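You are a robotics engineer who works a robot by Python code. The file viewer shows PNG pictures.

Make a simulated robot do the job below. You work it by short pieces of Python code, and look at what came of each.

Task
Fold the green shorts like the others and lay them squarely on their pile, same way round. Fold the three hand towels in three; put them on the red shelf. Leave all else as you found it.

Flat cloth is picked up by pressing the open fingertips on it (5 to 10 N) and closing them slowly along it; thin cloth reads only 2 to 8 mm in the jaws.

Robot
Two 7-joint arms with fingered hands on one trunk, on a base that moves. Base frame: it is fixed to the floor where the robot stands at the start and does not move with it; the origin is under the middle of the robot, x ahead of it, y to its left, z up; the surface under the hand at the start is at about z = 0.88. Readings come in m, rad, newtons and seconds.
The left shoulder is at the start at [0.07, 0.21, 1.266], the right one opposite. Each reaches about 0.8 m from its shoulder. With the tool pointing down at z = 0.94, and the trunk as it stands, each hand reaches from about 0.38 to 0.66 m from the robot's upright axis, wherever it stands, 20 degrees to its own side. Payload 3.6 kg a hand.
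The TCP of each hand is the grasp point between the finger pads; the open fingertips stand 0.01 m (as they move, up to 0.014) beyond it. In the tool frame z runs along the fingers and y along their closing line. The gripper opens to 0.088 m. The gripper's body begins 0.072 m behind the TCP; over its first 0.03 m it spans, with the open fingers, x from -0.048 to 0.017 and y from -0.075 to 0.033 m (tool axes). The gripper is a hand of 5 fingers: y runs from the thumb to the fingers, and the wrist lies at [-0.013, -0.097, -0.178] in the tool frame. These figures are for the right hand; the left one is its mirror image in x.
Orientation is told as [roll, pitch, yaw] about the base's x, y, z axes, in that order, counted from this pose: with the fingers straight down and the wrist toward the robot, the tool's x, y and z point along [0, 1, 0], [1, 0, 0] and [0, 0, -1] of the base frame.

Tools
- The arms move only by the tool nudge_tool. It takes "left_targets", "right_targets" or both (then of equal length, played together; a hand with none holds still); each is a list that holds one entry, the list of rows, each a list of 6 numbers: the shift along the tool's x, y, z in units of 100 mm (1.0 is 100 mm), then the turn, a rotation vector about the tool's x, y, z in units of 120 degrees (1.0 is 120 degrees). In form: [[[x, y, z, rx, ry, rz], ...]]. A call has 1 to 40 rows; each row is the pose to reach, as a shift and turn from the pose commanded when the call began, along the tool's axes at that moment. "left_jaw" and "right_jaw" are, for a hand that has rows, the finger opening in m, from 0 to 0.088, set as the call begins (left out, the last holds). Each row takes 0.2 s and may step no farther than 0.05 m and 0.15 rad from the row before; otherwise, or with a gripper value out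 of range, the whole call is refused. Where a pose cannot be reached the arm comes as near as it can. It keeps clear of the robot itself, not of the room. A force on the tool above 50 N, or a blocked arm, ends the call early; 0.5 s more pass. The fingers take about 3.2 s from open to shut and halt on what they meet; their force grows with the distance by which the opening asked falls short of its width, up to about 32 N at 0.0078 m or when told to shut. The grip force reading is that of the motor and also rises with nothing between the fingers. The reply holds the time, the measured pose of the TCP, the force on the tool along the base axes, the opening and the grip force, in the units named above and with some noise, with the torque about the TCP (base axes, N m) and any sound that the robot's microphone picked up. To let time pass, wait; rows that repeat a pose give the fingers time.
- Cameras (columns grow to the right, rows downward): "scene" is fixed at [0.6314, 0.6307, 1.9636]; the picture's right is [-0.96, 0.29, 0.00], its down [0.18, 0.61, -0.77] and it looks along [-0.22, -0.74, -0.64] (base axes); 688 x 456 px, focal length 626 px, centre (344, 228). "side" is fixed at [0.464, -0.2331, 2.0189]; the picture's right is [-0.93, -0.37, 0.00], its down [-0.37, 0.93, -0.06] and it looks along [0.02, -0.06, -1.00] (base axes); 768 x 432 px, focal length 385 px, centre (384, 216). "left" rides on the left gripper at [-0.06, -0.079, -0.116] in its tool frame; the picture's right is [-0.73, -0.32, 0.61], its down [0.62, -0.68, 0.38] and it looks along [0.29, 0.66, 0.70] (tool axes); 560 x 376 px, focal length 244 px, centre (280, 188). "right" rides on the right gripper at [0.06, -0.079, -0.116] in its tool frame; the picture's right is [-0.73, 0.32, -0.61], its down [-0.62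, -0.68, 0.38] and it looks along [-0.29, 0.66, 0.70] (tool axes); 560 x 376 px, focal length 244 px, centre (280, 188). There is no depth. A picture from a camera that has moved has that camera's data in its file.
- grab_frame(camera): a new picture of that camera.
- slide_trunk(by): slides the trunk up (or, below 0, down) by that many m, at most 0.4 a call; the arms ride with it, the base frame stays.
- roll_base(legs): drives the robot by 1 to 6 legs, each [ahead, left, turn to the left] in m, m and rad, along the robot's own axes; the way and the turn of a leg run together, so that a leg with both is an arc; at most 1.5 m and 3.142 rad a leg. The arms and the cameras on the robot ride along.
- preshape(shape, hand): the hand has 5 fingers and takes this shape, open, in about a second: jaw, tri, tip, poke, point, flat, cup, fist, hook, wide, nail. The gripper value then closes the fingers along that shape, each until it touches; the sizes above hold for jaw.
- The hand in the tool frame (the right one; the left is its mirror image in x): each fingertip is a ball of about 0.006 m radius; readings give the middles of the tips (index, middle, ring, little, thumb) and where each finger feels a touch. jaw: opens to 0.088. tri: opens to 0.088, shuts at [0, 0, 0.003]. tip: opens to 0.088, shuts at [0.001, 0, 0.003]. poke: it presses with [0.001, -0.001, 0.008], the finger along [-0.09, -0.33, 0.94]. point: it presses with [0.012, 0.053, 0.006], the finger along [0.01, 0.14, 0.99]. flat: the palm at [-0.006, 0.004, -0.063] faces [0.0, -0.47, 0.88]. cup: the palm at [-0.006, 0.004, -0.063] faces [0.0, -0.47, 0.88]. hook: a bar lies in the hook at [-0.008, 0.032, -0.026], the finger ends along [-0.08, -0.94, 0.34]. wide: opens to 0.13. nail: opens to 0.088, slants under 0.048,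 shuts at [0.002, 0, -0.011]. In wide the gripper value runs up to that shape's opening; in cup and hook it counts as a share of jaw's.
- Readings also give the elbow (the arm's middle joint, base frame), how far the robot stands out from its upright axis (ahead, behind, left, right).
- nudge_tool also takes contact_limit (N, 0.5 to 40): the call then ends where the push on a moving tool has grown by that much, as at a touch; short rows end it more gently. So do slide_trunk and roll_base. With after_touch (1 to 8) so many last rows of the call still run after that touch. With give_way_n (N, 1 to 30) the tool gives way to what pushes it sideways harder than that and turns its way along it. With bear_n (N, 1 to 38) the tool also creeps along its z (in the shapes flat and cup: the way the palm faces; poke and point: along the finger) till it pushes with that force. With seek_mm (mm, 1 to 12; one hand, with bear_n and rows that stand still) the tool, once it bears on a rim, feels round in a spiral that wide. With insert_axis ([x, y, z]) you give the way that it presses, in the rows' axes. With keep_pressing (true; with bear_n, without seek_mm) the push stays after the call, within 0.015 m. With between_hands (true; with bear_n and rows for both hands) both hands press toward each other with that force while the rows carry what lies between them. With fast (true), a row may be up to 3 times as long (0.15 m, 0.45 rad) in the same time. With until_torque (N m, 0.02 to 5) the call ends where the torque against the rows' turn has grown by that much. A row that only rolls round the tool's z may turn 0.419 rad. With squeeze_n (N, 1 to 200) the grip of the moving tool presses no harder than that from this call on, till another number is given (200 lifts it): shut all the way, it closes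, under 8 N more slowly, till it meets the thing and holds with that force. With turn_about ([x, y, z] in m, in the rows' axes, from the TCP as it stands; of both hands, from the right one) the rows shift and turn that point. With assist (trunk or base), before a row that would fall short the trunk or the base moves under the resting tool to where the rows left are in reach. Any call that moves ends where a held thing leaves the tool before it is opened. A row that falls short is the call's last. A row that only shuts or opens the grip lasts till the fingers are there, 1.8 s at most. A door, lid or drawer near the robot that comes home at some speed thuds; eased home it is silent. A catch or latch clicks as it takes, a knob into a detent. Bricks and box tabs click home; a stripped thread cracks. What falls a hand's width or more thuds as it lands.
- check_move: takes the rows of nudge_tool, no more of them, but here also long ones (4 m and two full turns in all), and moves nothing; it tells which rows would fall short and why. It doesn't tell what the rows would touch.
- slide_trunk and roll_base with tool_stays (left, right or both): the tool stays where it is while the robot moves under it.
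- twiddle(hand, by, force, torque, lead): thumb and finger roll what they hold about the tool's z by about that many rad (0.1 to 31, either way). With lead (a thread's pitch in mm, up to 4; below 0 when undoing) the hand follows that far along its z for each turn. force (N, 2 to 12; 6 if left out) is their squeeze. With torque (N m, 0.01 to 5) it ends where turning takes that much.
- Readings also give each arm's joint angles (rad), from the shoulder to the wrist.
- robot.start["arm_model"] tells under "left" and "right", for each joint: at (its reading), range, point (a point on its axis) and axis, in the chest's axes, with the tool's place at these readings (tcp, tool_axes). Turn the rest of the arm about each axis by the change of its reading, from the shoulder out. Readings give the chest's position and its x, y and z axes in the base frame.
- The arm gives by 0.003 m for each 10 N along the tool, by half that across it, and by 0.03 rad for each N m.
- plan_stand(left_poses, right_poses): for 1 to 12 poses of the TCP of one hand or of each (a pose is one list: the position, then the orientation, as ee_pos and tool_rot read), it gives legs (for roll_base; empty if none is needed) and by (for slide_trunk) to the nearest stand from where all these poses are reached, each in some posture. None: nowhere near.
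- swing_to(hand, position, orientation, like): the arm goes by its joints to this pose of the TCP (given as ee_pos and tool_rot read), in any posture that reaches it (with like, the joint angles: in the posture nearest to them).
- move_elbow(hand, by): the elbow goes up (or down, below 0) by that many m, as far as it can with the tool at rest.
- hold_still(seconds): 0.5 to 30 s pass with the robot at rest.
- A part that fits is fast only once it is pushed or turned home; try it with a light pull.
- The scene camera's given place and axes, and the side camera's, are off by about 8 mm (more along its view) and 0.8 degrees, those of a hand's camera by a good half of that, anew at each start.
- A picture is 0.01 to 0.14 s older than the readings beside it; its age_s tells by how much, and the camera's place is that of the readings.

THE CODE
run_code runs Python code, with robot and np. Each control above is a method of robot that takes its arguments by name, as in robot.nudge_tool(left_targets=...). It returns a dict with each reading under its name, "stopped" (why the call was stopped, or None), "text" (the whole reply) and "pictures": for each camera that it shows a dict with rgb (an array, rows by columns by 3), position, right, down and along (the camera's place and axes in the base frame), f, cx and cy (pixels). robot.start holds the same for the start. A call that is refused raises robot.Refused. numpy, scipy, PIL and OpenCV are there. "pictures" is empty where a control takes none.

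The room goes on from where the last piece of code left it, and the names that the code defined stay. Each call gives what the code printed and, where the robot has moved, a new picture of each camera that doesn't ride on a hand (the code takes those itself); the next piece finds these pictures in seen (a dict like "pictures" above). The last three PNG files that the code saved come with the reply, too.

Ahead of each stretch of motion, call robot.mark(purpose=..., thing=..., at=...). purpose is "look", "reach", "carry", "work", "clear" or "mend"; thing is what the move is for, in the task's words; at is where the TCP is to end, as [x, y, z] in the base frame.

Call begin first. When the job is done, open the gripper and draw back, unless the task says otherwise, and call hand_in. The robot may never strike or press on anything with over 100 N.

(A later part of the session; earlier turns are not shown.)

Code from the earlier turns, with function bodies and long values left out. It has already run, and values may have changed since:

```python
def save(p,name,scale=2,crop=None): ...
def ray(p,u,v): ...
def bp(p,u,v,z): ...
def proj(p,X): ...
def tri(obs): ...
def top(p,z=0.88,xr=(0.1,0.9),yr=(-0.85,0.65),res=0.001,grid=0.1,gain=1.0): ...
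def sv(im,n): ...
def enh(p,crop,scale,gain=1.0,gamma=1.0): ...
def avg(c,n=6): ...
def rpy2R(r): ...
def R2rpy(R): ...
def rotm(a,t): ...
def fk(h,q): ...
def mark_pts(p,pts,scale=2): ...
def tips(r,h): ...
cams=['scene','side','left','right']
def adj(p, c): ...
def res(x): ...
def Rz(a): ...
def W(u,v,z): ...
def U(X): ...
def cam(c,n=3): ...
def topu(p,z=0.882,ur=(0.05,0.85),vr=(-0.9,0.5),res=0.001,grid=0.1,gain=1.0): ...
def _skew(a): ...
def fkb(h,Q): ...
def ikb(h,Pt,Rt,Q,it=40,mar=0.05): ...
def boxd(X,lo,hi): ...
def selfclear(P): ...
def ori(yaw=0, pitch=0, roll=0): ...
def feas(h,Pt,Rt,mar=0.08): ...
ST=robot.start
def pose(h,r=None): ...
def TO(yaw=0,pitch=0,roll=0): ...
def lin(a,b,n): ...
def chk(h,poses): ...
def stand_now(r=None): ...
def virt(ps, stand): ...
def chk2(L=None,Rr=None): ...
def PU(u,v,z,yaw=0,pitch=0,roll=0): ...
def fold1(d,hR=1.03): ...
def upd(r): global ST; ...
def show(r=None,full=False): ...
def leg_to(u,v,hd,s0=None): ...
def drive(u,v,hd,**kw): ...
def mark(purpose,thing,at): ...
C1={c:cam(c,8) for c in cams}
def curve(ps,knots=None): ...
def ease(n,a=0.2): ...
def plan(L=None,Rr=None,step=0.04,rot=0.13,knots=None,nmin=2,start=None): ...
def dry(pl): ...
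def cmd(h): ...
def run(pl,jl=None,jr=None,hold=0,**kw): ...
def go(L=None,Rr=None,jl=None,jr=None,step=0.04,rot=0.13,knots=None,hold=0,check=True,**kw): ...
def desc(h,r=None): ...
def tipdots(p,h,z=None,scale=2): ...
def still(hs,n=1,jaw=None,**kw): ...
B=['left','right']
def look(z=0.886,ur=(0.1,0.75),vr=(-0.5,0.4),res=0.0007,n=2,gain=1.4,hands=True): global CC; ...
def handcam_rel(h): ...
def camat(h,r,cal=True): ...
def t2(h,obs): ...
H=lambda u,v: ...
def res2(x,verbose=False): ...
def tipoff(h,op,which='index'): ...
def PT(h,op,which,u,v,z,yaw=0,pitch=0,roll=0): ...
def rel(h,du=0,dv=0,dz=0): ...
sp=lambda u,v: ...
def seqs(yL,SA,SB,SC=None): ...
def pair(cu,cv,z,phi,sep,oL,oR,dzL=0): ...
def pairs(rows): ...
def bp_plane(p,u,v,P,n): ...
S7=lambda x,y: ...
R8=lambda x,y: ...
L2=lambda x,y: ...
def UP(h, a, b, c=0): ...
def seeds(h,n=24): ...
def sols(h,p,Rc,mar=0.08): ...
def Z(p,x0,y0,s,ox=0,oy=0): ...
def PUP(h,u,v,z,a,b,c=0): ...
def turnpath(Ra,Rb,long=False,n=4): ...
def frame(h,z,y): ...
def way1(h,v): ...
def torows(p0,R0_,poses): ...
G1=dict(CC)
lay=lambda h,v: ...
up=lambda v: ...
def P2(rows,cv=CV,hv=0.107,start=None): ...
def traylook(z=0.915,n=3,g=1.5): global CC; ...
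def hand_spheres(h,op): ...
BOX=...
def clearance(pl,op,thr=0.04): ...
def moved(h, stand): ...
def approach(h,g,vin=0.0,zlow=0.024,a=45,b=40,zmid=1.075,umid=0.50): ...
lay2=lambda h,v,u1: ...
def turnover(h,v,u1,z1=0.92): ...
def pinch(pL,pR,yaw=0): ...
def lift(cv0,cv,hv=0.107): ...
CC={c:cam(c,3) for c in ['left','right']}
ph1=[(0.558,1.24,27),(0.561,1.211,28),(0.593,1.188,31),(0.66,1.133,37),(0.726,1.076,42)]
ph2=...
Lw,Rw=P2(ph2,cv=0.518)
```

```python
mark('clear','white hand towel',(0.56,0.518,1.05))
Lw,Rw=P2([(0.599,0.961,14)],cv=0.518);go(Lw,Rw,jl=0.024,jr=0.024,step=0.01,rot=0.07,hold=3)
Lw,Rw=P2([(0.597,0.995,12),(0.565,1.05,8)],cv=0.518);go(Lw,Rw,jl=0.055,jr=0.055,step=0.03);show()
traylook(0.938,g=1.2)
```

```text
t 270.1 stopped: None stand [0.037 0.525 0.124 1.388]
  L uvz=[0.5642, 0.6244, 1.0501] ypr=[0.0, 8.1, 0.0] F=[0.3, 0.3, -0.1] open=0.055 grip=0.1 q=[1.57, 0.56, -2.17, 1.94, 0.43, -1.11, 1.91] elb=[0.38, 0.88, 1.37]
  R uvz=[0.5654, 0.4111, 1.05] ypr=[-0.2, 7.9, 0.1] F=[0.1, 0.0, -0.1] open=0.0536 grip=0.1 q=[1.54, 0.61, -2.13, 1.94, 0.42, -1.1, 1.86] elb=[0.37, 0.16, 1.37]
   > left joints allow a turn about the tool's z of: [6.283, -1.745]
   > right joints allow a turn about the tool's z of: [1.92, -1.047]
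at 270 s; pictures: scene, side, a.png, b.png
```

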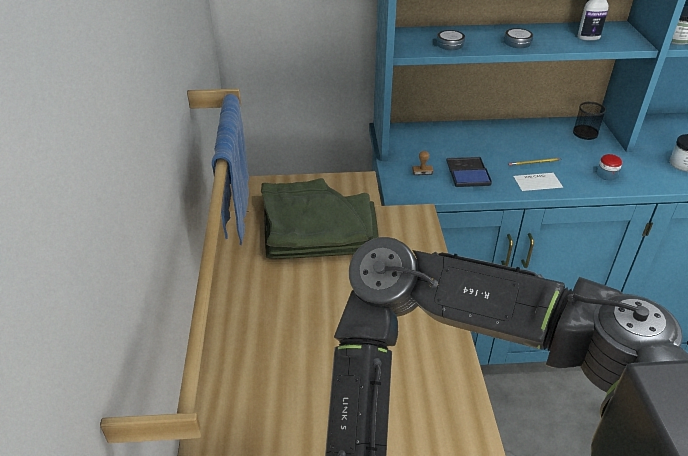

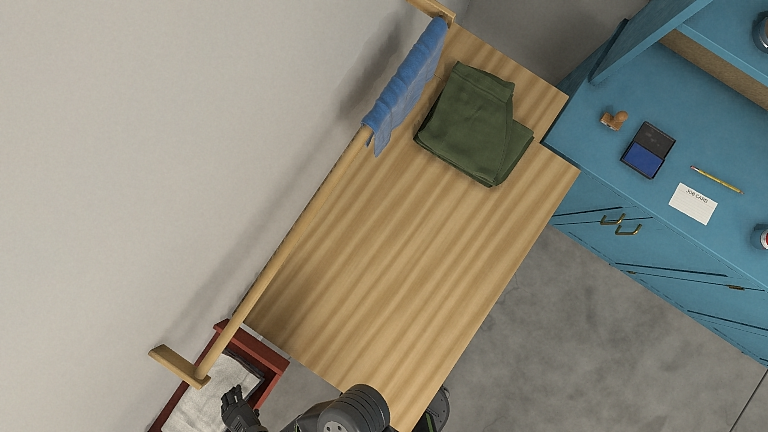

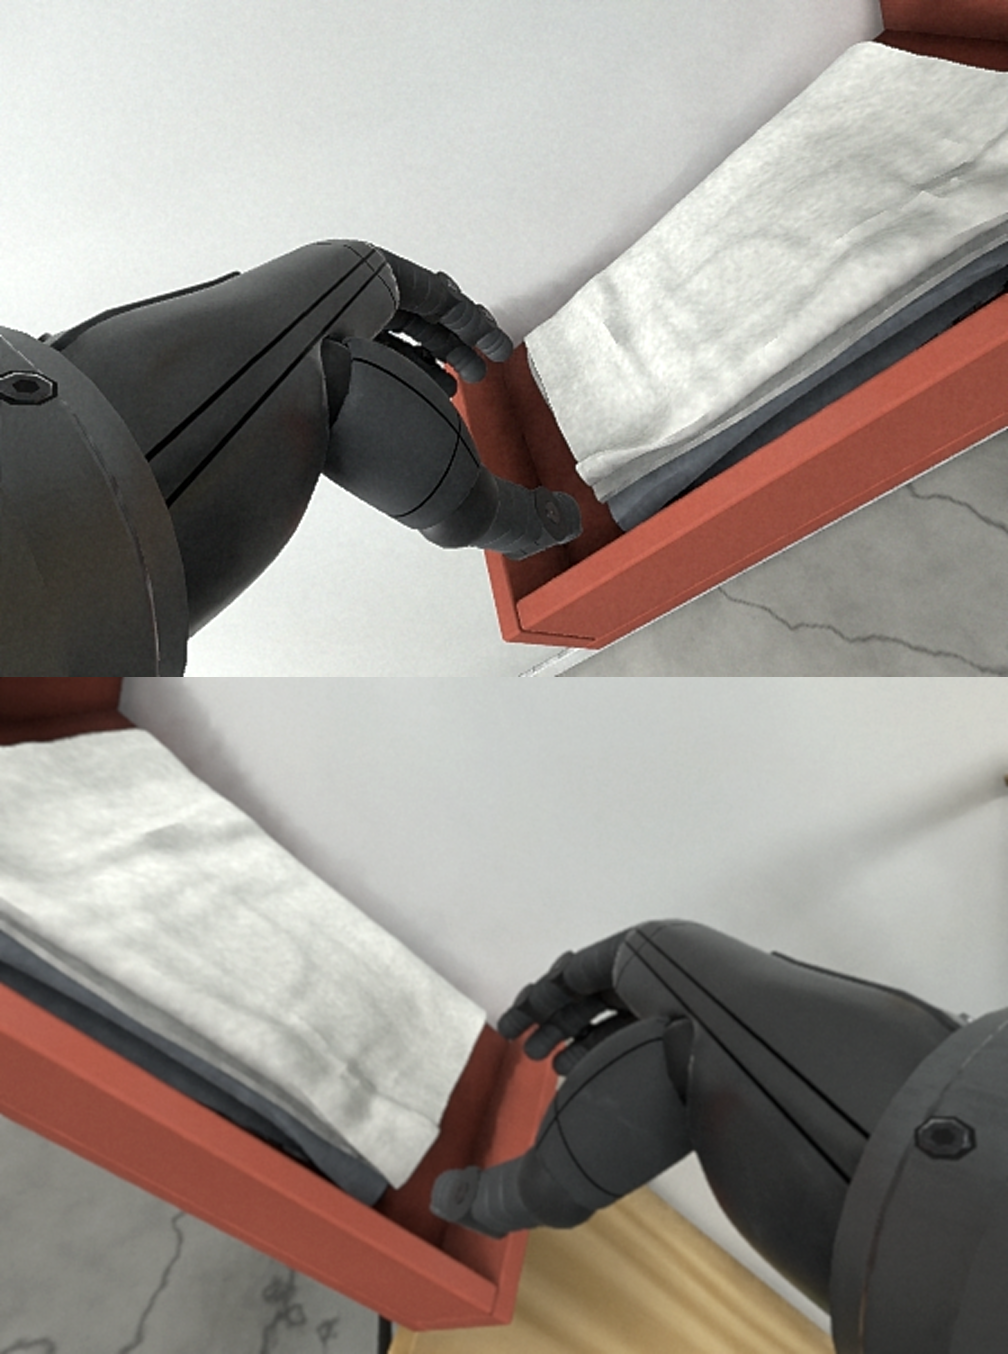

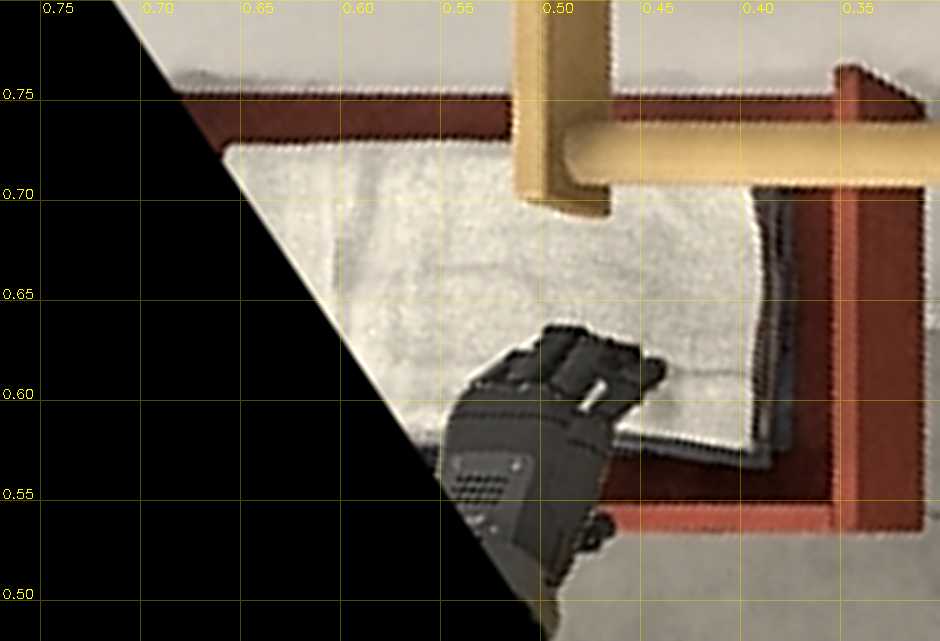

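```python
G5=dict(CC)
sv(enh(CC['left'],(290,180,440,310),7,1.0),'a.png')
l18=Z(CC['left'],0,0,1.8);r18=Z(CC['right'],0,0,1.8,0,677)
for n,o in [('far L',[l18(524,343),r18(141,729)]),('far R',[l18(866,41),r18(487,1015)])]:
    X,e=tri(o);print(n,U(X).round(3),np.round(e,4))
for n,o in [('top near L',l18(582,478)),('hem L',l18(603,503)),('near R',r18(394,1188))]: print(n,U(bp(*o,0.938)).round(3))
sv(np.hstack([enh(C1['left'],(440,60,560,170),5,1.5),enh(C1['right'],(100,70,220,180),5,1.5)]),'b.png')
sv(topu(CC['side'],1.052,gain=1.5,ur=(0.55,0.76),vr=(-0.66,-0.22),res=0.0004,grid=0.05),'c.png')
```

```text
far L [0.72  0.655 0.94 ] [0.0001 0.0001]
far R [0.712 0.385 0.953] [0.0006 0.0006]
top near L [0.599 0.656 0.938]
hem L [0.58  0.65  0.938]
near R [0.573 0.389 0.938]
at 270 s; pictures: a.png, b.png, c.png
```

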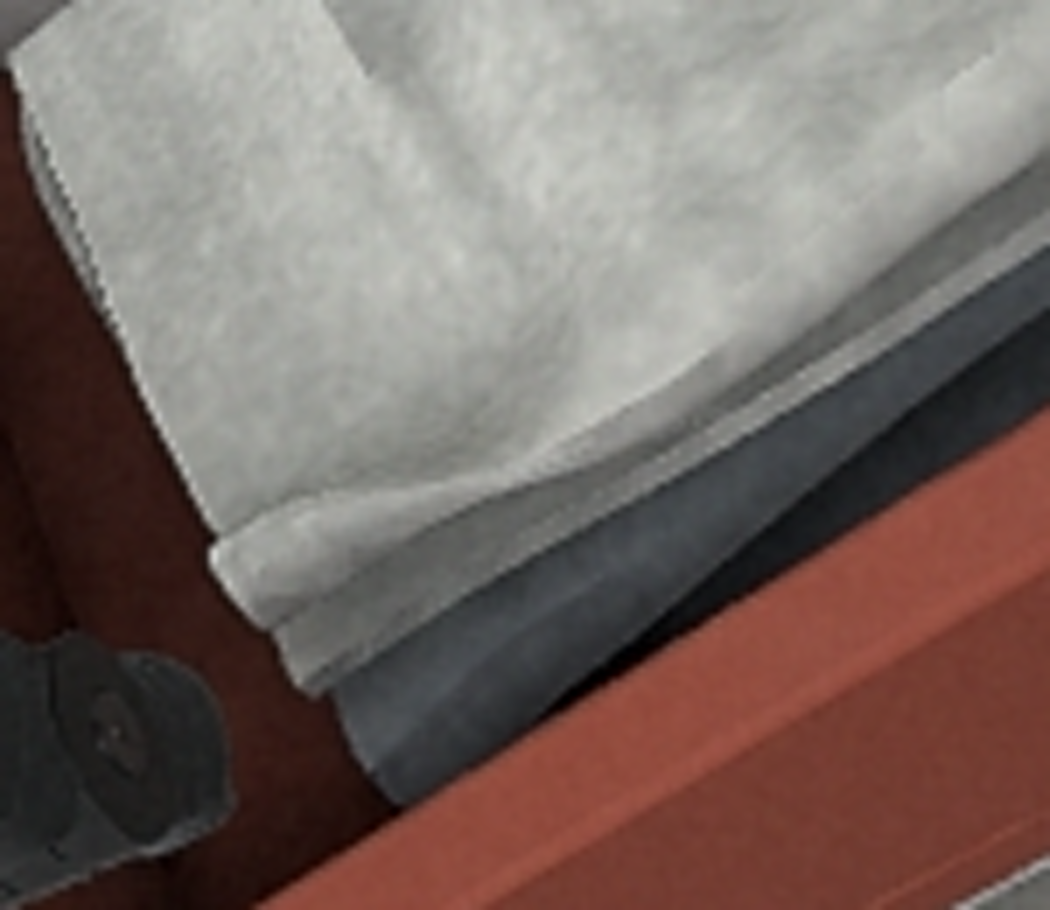

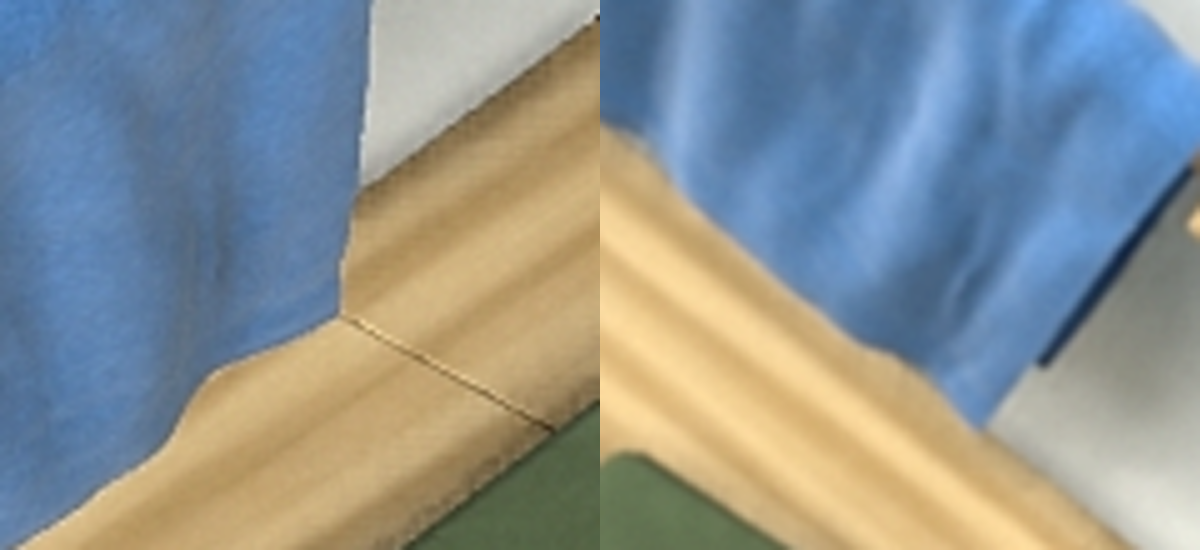

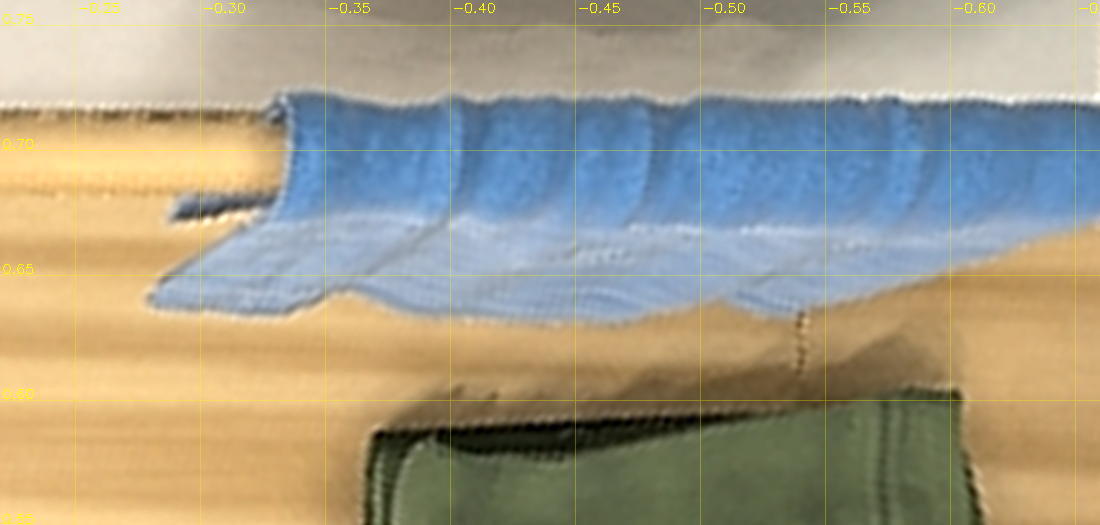

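```python
c1l=Z(C1['left'],440,60,5);c1r=Z(C1['right'],100,70,5,600,0)
X,e=tri([c1l(340,316),c1r(982,432),Z(G1['left'],0,0,2)(526,705),(CC['side'],*proj(CC['side'],W(0.635,-0.543,1.052)))]);print('blue front R',U(X).round(3),np.round(e,4))
print('back R',[U(bp_plane(*c1r(1043,367),W(0,vv,0),W(0,1,0))).round(3) for vv in (-0.54,-0.545)])
BOX['cabinet']=((-1.5,-1.3,0),(0.28,-0.63,0.87));BOX['hutch']=((-1.5,-1.3,0.86),(0.28,-0.87,2.0))
stB=[-0.024,-0.33,0,1.388]
gL,gR=(0.637,-0.304,1.077),(0.638,-0.517,1.077)
Lw,Rw=approach('left',gL,0,0.024,zmid=1.09),approach('right',gR,0,0.016,52,30,zmid=1.10)
pl=plan(Lw,Rw,start={h:moved(h,stB) for h in B},step=0.04,rot=0.145,knots=[0,3,6,7,8]);print(len(pl['left']),clearance(pl,0.055))
print([U(moved(h,stB)[0]).round(3) for h in B])
print(dry({h:virt(pl[h],stB) for h in B}))
```

```text
blue front R [ 0.638 -0.54   1.048] [0.0011 0.0042 0.0034 0.0051]
back R [array([ 0.651, -0.54 ,  1.096]), array([ 0.616, -0.545,  1.141])]
29 {('right', 'pile'): (0.023, 22)}
[array([ 0.503, -0.232,  1.05 ]), array([ 0.504, -0.445,  1.05 ])]
29 rows: every row is in reach
at 270 s; pictures: scene, side
```

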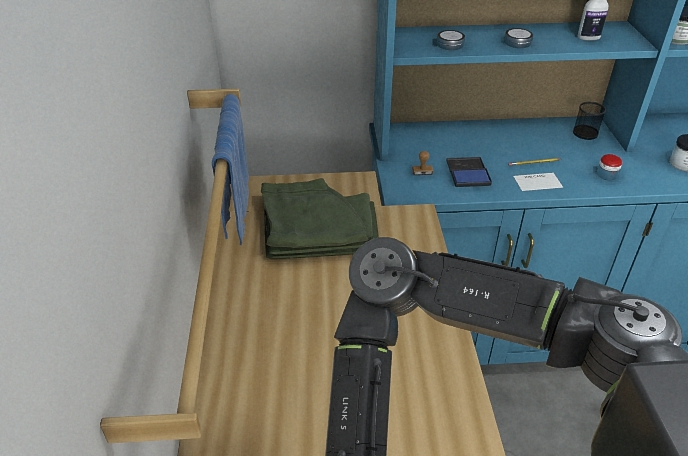

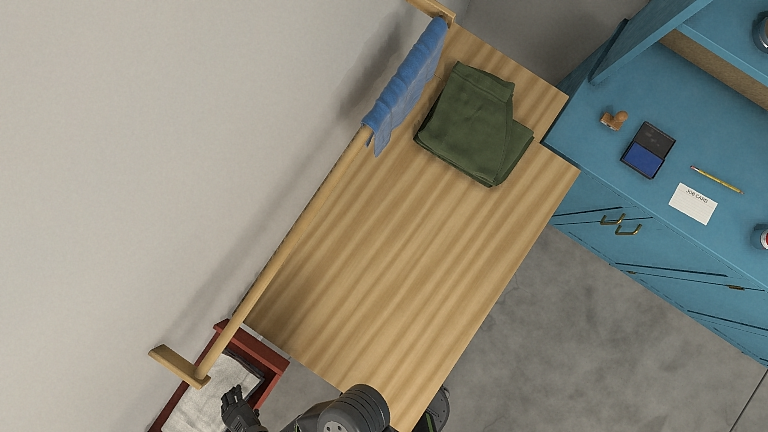

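```python
gL,gR=(0.637,-0.304,1.078),(0.640,-0.515,1.076)
mark('reach','blue hand towel',(0.638,-0.41,1.077))
drive(*stB[:3]);show()
Lw,Rw=approach('left',gL,0,0.024,zmid=1.09),approach('right',gR,0,0.017,50,32,zmid=1.10)
Lw[0]=(W(0.50,-0.25,1.09),Lw[0][1]);Rw[0]=(W(0.50,-0.46,1.10),Rw[0][1])
pl=plan(Lw,Rw,step=0.04,rot=0.145,knots=[0,3,6,7,8]);cl=clearance(pl,0.055);t=dry(pl);print(cl,t)
assert 'every row' in t and min([9]+[c[0] for c in cl.values()])>0.018
run(pl,0.055,0.055);show()
CC={c:cam(c,2) for c in cams}
sv(np.vstack([enh(CC['left'],(0,0,560,376),1.8,1.3),enh(CC['right'],(0,0,560,376),1.8,1.1)]),'a.png')
```

```text
t 274.8 stopped: None stand [-0.024 -0.343 -0.105  1.388]
  L uvz=[0.5019, -0.2434, 1.0503] ypr=[0.0, 8.1, 0.1] F=[0.3, 0.2, 0.6] open=0.055 grip=0.0 q=[1.57, 0.56, -2.17, 1.94, 0.43, -1.11, 1.91] elb=[0.32, 0.01, 1.37]
  R uvz=[0.5029, -0.4571, 1.0496] ypr=[-0.3, 7.9, 0.2] F=[-0.1, -0.1, -0.2] open=0.0536 grip=0.1 q=[1.54, 0.61, -2.13, 1.94, 0.42, -1.1, 1.86] elb=[0.31, -0.71, 1.37]
{('right', 'pile'): (0.02, 22)} 28 rows: every row is in reach
t 281.0 stopped: None stand [-0.024 -0.343 -0.105  1.387]
  L uvz=[0.637, -0.3024, 1.0777] ypr=[-0.1, -44.9, -140.1] F=[-1.1, 2.7, -2.8] open=0.055 grip=0.1 q=[0.53, 0.26, -0.8, 1.07, 0.5, 0.25, 2.73] elb=[0.21, -0.07, 1.14]
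  R uvz=[0.64, -0.5134, 1.0764] ypr=[0.1, -49.9, 148.2] F=[-4.4, -2.0, -6.8] open=0.0536 grip=0.0 q=[0.54, 0.55, -0.91, 1.16, 0.83, 0.3, 2.77] elb=[0.2, -0.69, 1.16]
   > left joints allow a turn about the tool's z of: [0.873, -0.175]
   > right joints allow a turn about the tool's z of: [0.175, -1.047]
at 281 s; pictures: scene, side, a.png
```

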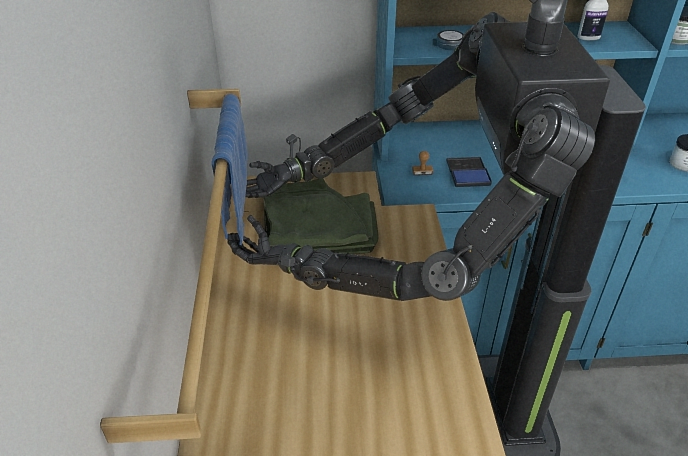

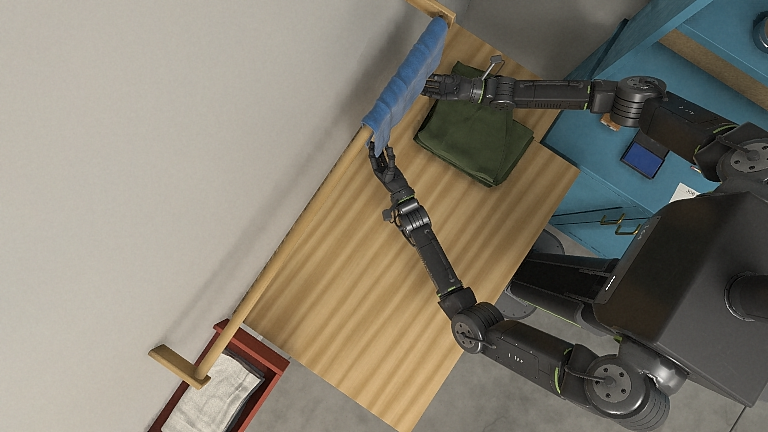

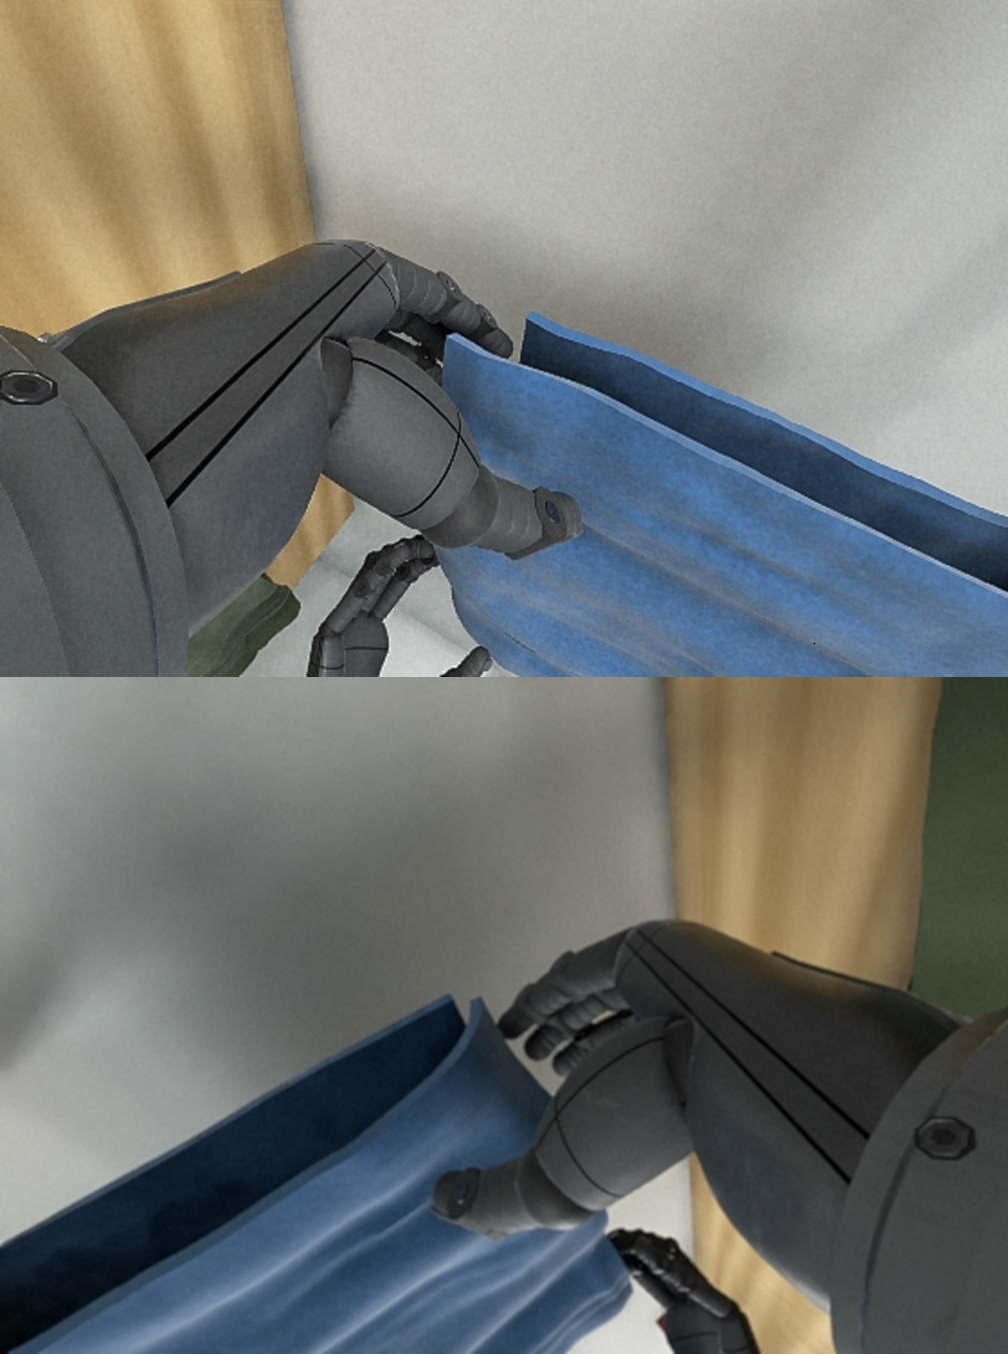

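```python
mark('mend','blue hand towel',(0.635,-0.515,1.052))
pl=plan(None,[PUP('right',0.636,-0.515,1.052,50,32)],step=0.012);print(clearance(pl,0.055))
run(pl);show()
CC={c:cam(c,2) for c in ['left','right']}
sv(np.vstack([enh(CC['left'],(0,0,560,376),1.8,1.3),enh(CC['right'],(0,0,560,376),1.8,1.2)]),'a.png')
```

```text
{('right', 'pile'): (0.013, 2)}
t 282.2 stopped: None stand [-0.024 -0.343 -0.105  1.387]
  L uvz=[0.637, -0.3025, 1.0777] ypr=[-0.1, -44.9, -140.1] F=[-1.4, 2.6, -2.4] open=0.055 grip=0.2 q=[0.53, 0.26, -0.8, 1.07, 0.5, 0.25, 2.73] elb=[0.21, -0.07, 1.14]
  R uvz=[0.6358, -0.5146, 1.0523] ypr=[-0.4, -49.9, 147.5] F=[-4.5, -2.0, -6.2] open=0.0536 grip=0.1 q=[0.56, 0.53, -0.96, 1.07, 0.81, 0.38, 2.8] elb=[0.2, -0.69, 1.16]
   > right joints allow a turn about the tool's z of: [0.175, -1.047]
at 282 s; pictures: scene, side, a.png
```

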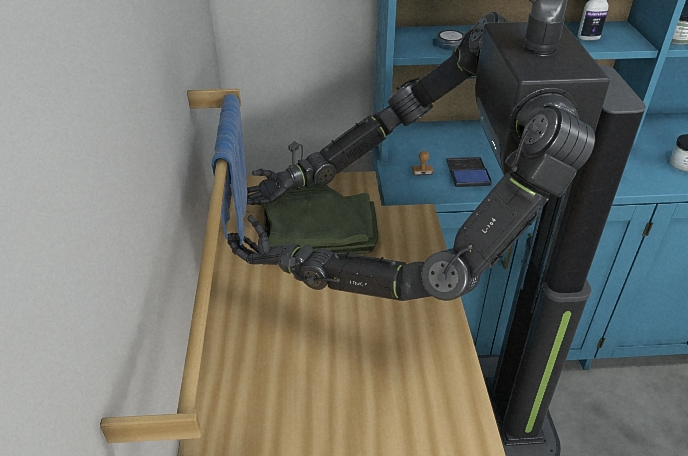

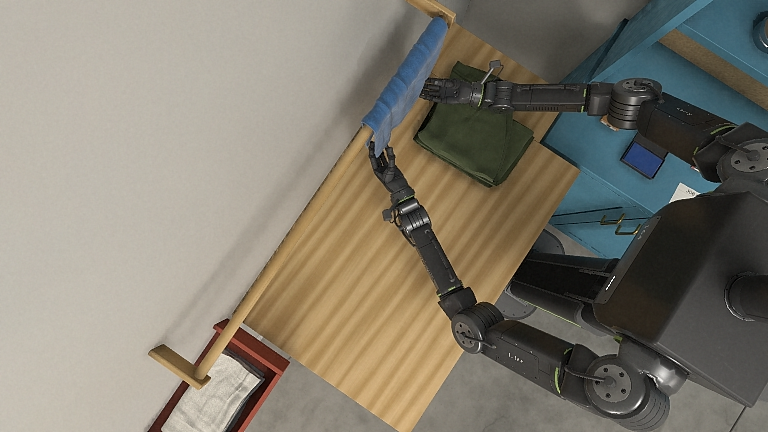

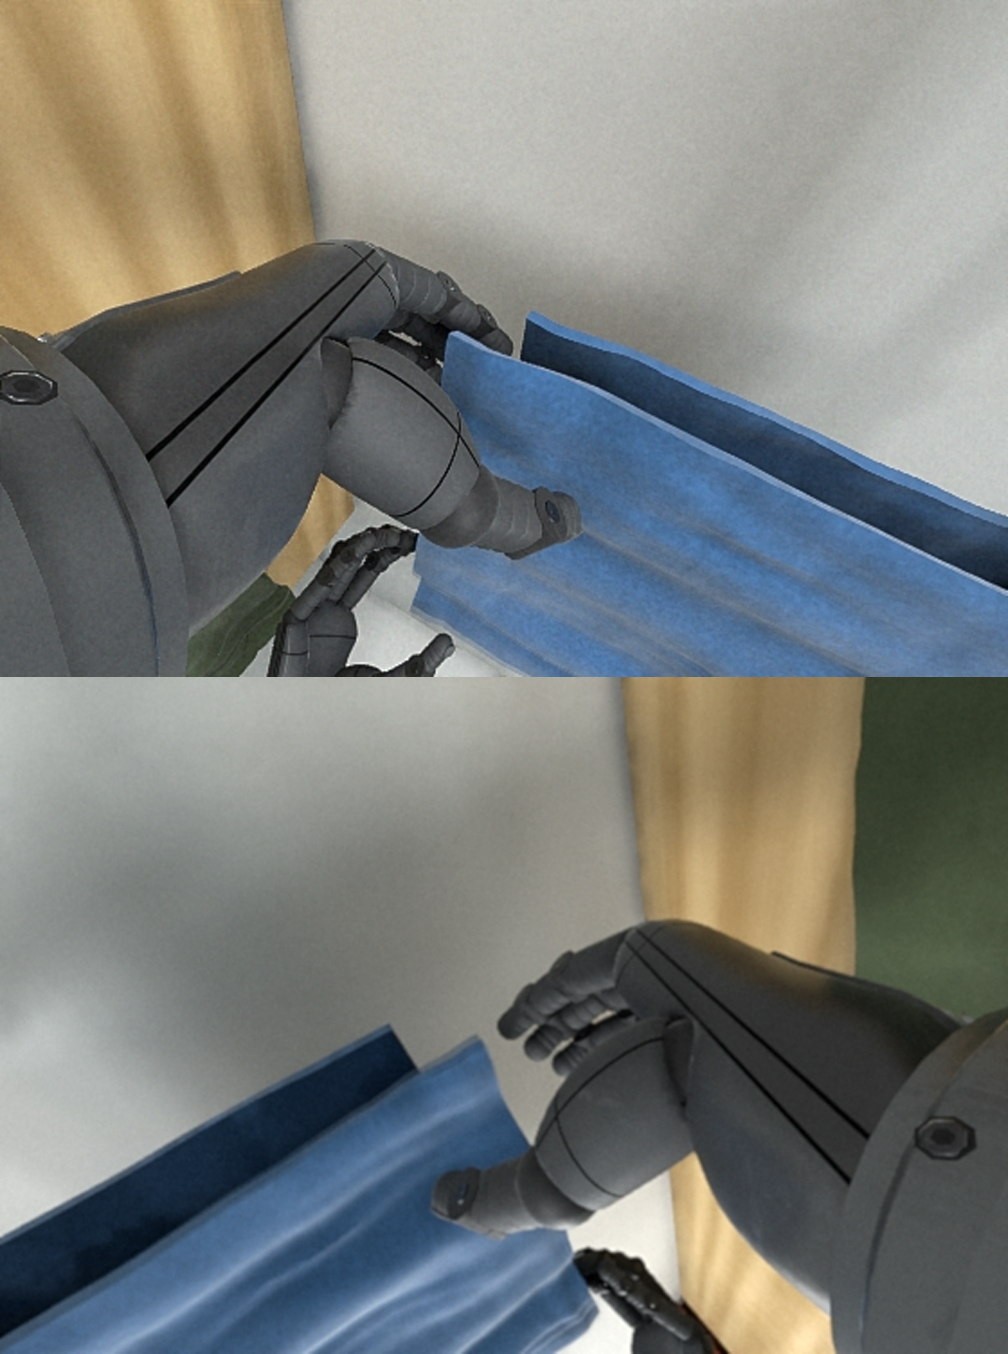

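```python
l18=Z(CC['left'],0,0,1.8);r18=Z(CC['right'],0,0,1.8,0,677)
X,e=tri([l18(411,610),r18(481,1040)]);print('front R',U(X).round(3),np.round(e,4))
s3=cam('side',3)
print([U(bp(*r18(x,y),1.049)).round(3) for x,y in [(481,1040),(495,1070),(500,1095),(515,1120),(530,1143)]])
print('back',[U(bp(*r18(389,1025),z)).round(3) for z in (1.065,1.07)])
print(U(tips(ST,'right')).round(3))
sv(topu(s3,1.05,gain=1.5,ur=(0.55,0.76),vr=(-0.66,-0.22),res=0.0004,grid=0.05),'c.png')
sv(enh(CC['left'],(140,270,300,376),6,1.3),'a.png')
```

```text
front R [ 0.633 -0.544  1.049] [0.0014 0.0014]
[array([ 0.638, -0.54 ,  1.049]), array([ 0.637, -0.527,  1.049]), array([ 0.647, -0.504,  1.049]), array([ 0.64 , -0.495,  1.049]), array([ 0.632, -0.489,  1.049])]
back [array([3.251, 1.101, 1.065]), array([ 0.91 , -0.389,  1.07 ])]
[[ 0.661 -0.518  1.03 ]
 [ 0.655 -0.506  1.025]
 [ 0.648 -0.496  1.019]
 [ 0.637 -0.49   1.008]
 [ 0.615 -0.513  1.08 ]]
at 284 s; pictures: c.png, a.png
```

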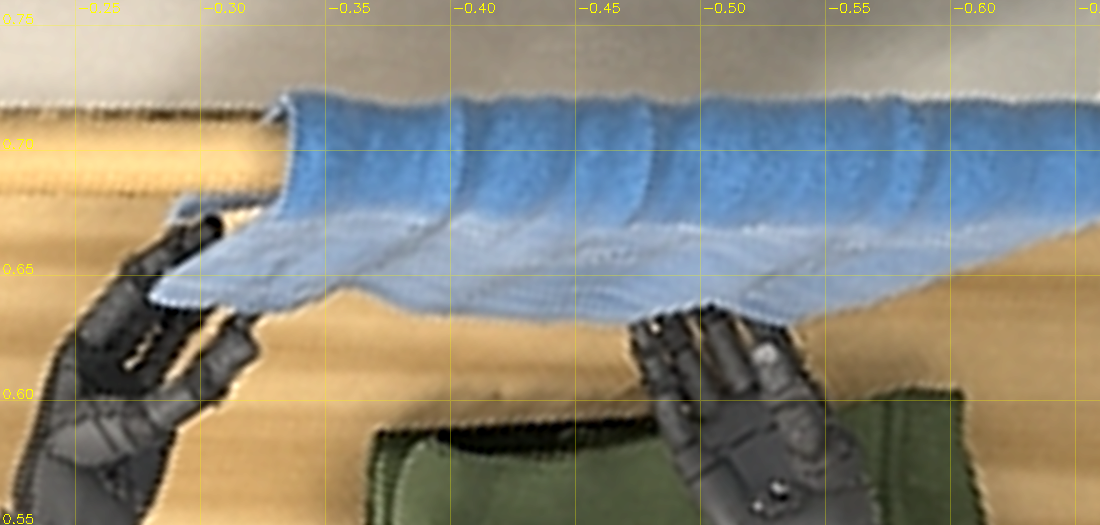

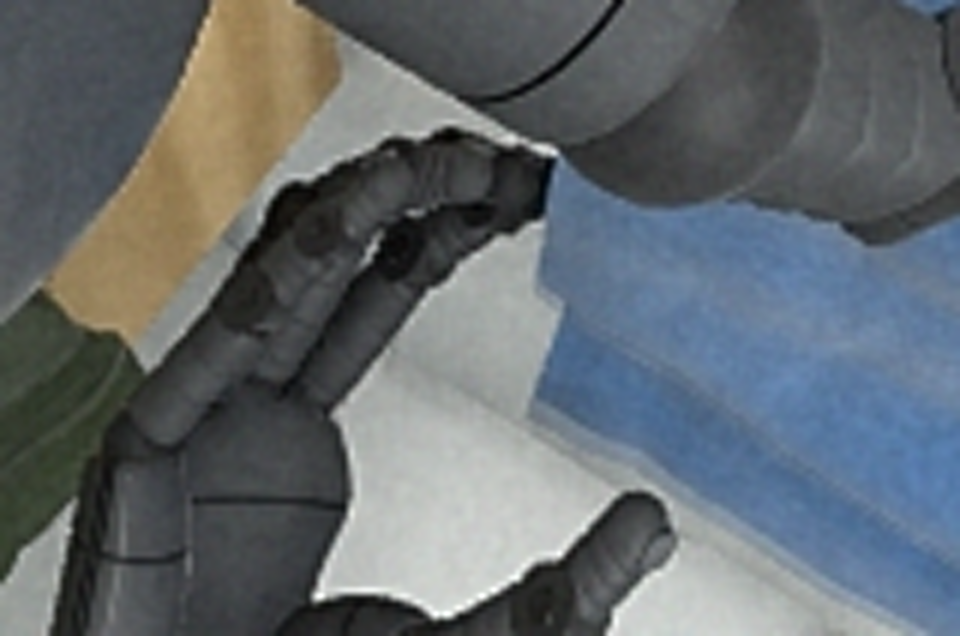

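```python
mark('reach','blue hand towel',(0.64,-0.41,1.077))
go(None,[PUP('right',0.641,-0.517,1.077,48,35)],step=0.012)
still(B,1,jaw=0.0);show()
CC={c:cam(c,2) for c in ['left','right']}
sv(np.vstack([enh(CC['left'],(0,0,560,376),1.6,1.3),enh(CC['right'],(0,0,560,376),1.6,1.2)]),'a.png')
# dry run of the high carry and the laying
s=stand_now();st2=[-0.22,-0.11,0,1.388]
hi=lambda h,v0,v1:[PUP(h,0.575,v0,1.15,50,40),PUP(h,0.51,(v0+v1)/2,1.31,62,40),PUP(h,0.475,v1,1.43,72,40)]
Lh,Rh=hi('left',-0.30,s[1]+0.107),hi('right',-0.514,s[1]-0.107)
tuck=lambda h,v:[PUP(h,0.37,v,1.35,80,40),PUP(h,0.40,v,1.305,85,40),PUP(h,0.485,v,1.23,92,40),PUP(h,0.45,v,1.18,95,40),PUP(h,0.31,v,1.05,105,40),PUP(h,0.18,v,0.935,125,40)]
pl=plan(Lh,Rh);print(dry(pl),clearance(pl,0.0))
print(dry(plan(Lh+virt(tuck('left',st2[1]+0.107),st2),Rh+virt(tuck('right',st2[1]-0.107),st2))))
```

```text
t 288.1 stopped: None stand [-0.024 -0.343 -0.105  1.387]
  L uvz=[0.6369, -0.3027, 1.0778] ypr=[0.0, -44.9, -140.1] F=[-1.6, 1.9, -2.4] open=0.0 grip=32.2 q=[0.53, 0.26, -0.8, 1.07, 0.5, 0.25, 2.73] elb=[0.21, -0.07, 1.14]
  R uvz=[0.6412, -0.5169, 1.0764] ypr=[0.1, -48.1, 145.1] F=[-4.5, -1.6, -6.4] open=0.0 grip=31.5 q=[0.61, 0.58, -1.01, 1.11, 0.78, 0.38, 2.85] elb=[0.21, -0.7, 1.17]
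   > left_mean force: [-0.77, 2.73, -2.63]
   > right_mean force: [-4.7, -1.14, -6.56]
   > left joints allow a turn about the tool's z of: [0.873, -0.175]
   > right joints allow a turn about the tool's z of: [0.0, -1.047]
12 rows: left hand would fall short: row 10, 11, 12 (row 10: joint 6, 7 at its end (1 is at the shoulder); short by 0.031 m and 0.052 rad; another posture of the arm reaches the last pose; with assist the robot looks for a place from which the rows are in reach)
right hand would fall short: row 10, 11, 12 (row 10: joint 6, 7 at its end (1 is at the shoulder); short by 0.022 m and 0.035 rad; another posture of the arm reaches the last pose; with assist the robot looks for a place from which the rows are in reach) {}
43 rows: left hand would fall short: row 13, 14, 15, 16, 17, 18, 19, 20 (row 13: joint 6, 7 at its end (1 is at the shoulder); short by 0.034 m and 0.035 rad; another posture of the arm reaches the last pose; with assist the robot looks for a place from which the rows are in reach)
right hand would fall short: row 13, 14, 15, 16, 17, 18, 19, 20 (row 13: joint 6, 7 at its end (1 is at the shoulder); short by 0.021 m and 0.035 rad; another posture of the arm reaches the last pose; with assist the robot looks for a place from which the rows are in reach)
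at 288 s; pictures: scene, side, a.png
```

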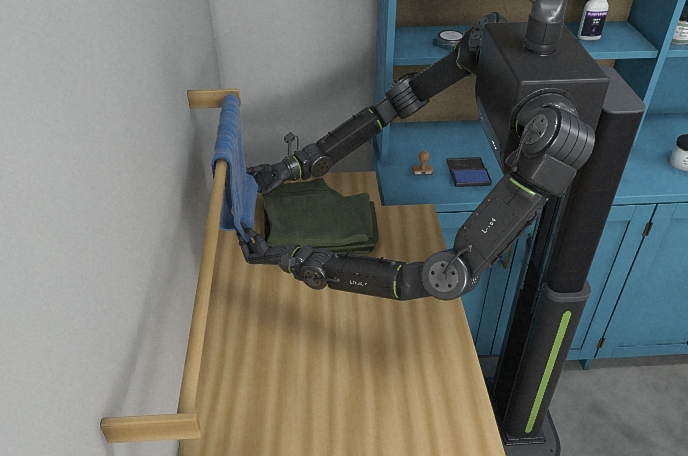

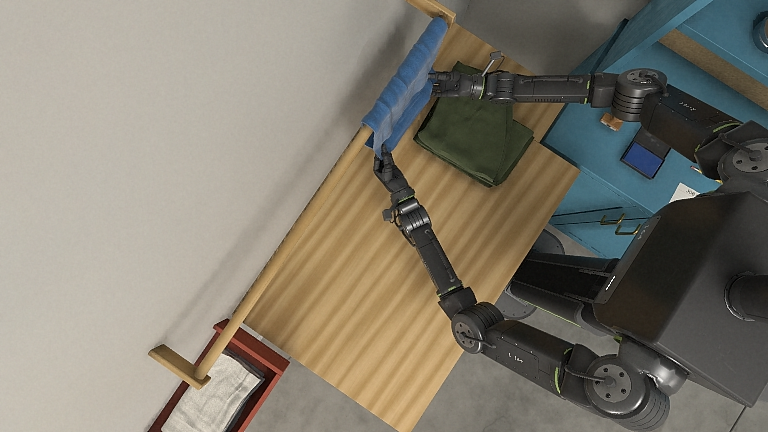

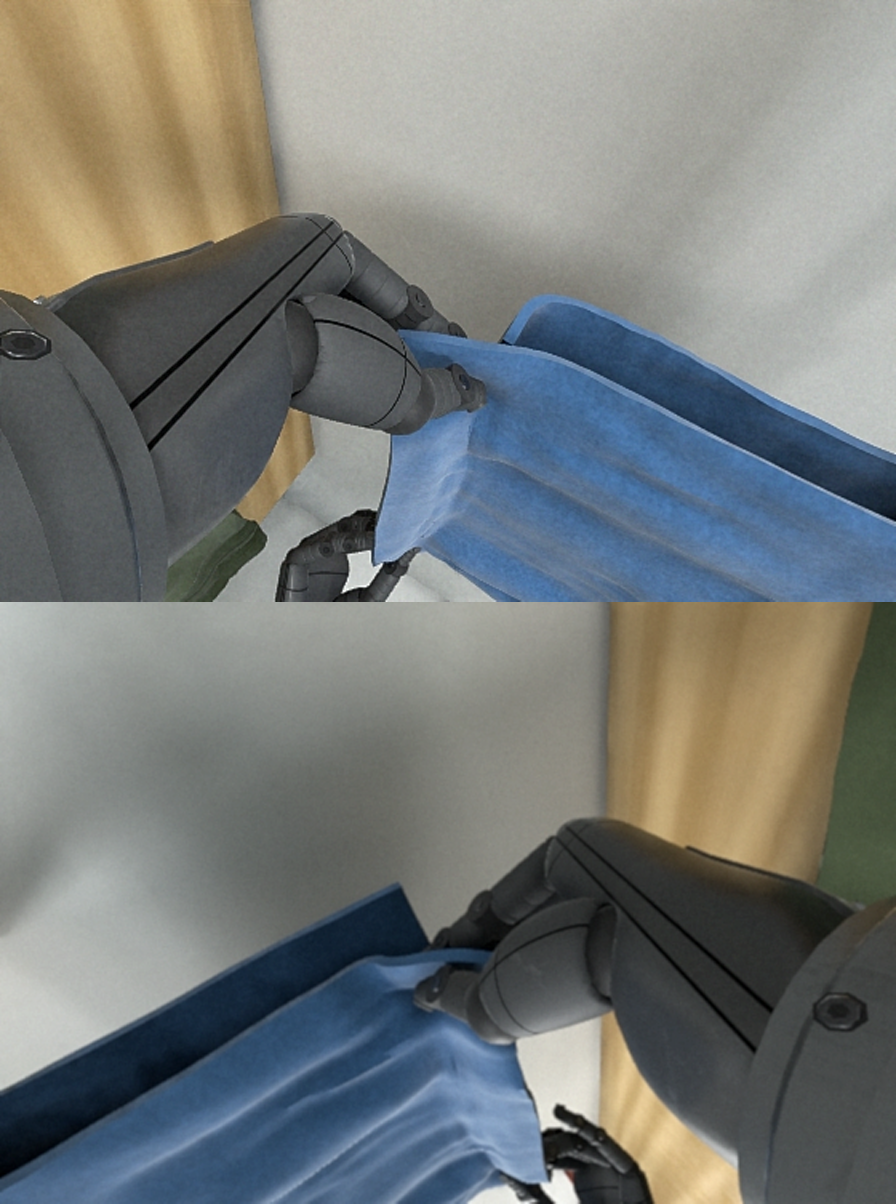

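```python
CC={c:cam(c,6) for c in cams}
sv(enh(CC['left'],(230,160,410,290),6,1.6),'a.png')
sv(enh(CC['scene'],(205,185,285,275),10,1.8),'b.png')
sv(enh(CC['side'],(350,115,420,190),11,1.8),'c.png')
print({k:ST[k] for k in ST if k.startswith('left') and ('touch' in k or 'finger' in k)})
```

```text
{'left_finger_force': 32.2, 'left_fingertips': [[-0.0059, 0.0014, 0.0032], [0.0093, -0.0008, 0.0041], [0.0232, -0.001, -0.0004], [0.0364, 0.0318, -0.0095], [-0.0003, -0.0077, 0.0039]]}
at 288 s; pictures: a.png, b.png, c.png
```

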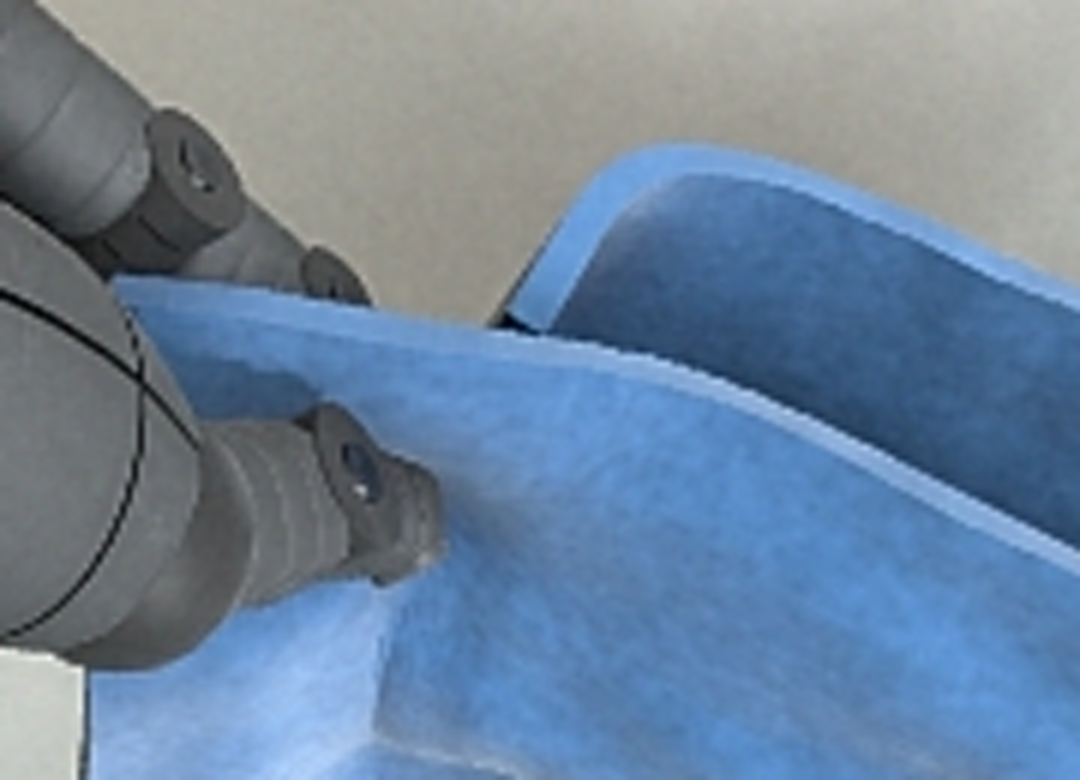

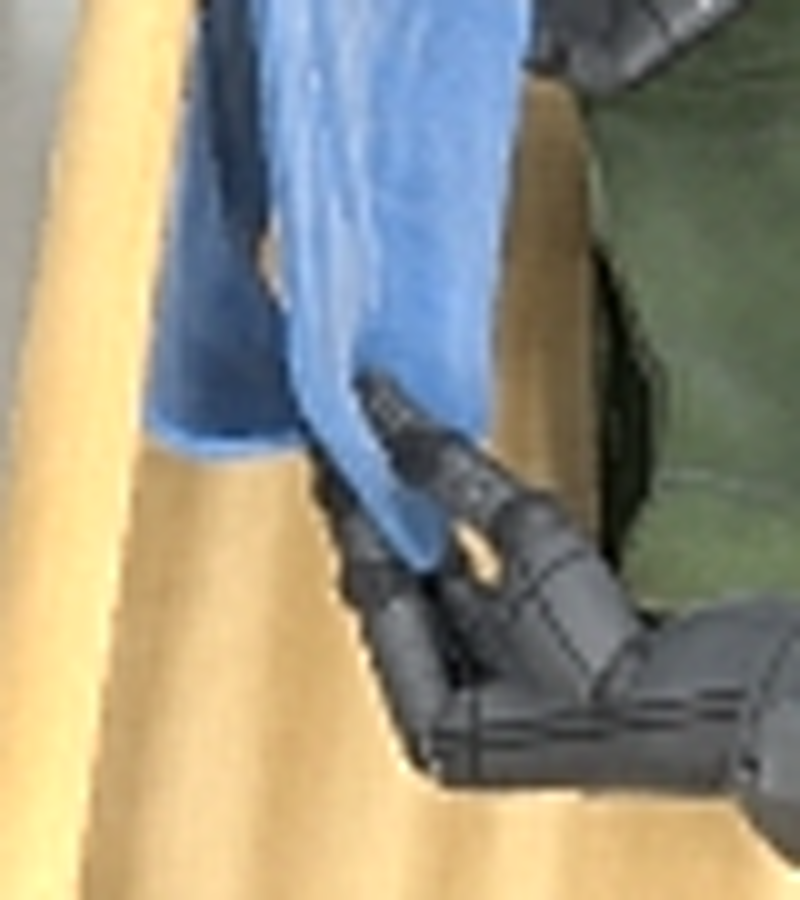

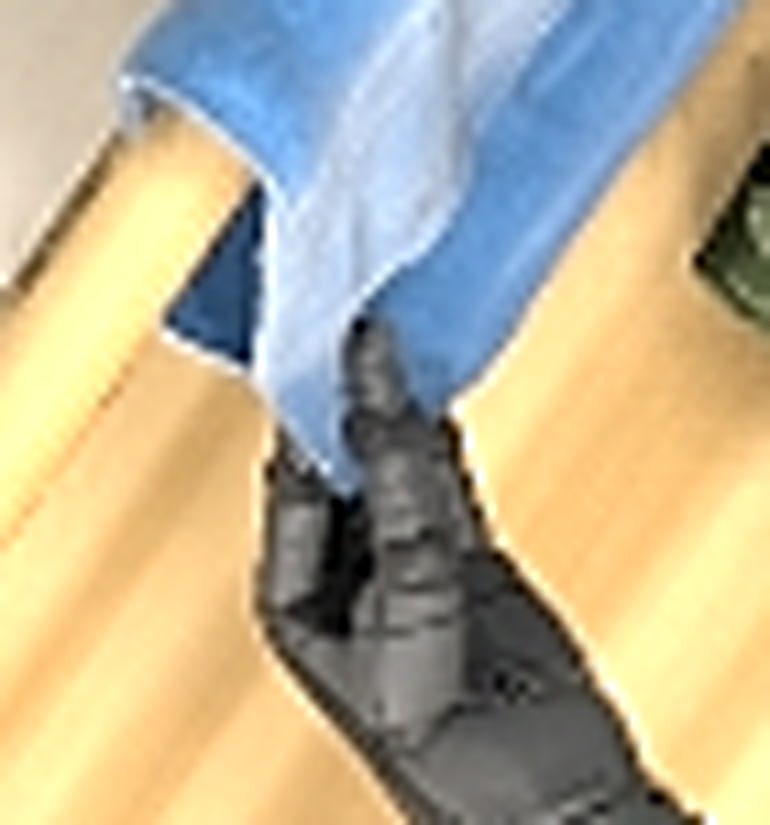

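```python
s=stand_now()
for a,b,x,z in [(45,40,0.5,1.43),(30,40,0.5,1.43),(45,40,0.55,1.43),(55,40,0.55,1.43),(45,30,0.53,1.43),(45,50,0.52,1.43),(45,40,0.53,1.41)]:
    hi=lambda h,v0,v1:[PUP(h,0.58,v0,1.14,46,40),PUP(h,(0.58+s[0]+x)/2-0.01,(v0+v1)/2,1.30,(a+46)/2,(b+40)/2),PUP(h,s[0]+x,v1,z,a,b)]
    print(a,b,x,z,dry(plan(hi('left',-0.30,s[1]+0.107),hi('right',-0.514,s[1]-0.107)))[:170])
```

```text
45 40 0.5 1.43 12 rows: every row is in reach
30 40 0.5 1.43 12 rows: every row is in reach
45 40 0.55 1.43 12 rows: every row is in reach
55 40 0.55 1.43 12 rows: every row is in reach
45 30 0.53 1.43 12 rows: every row is in reach
45 50 0.52 1.43 12 rows: every row is in reach
45 40 0.53 1.41 12 rows: every row is in reach
at 288 s; pictures: scene, side
```

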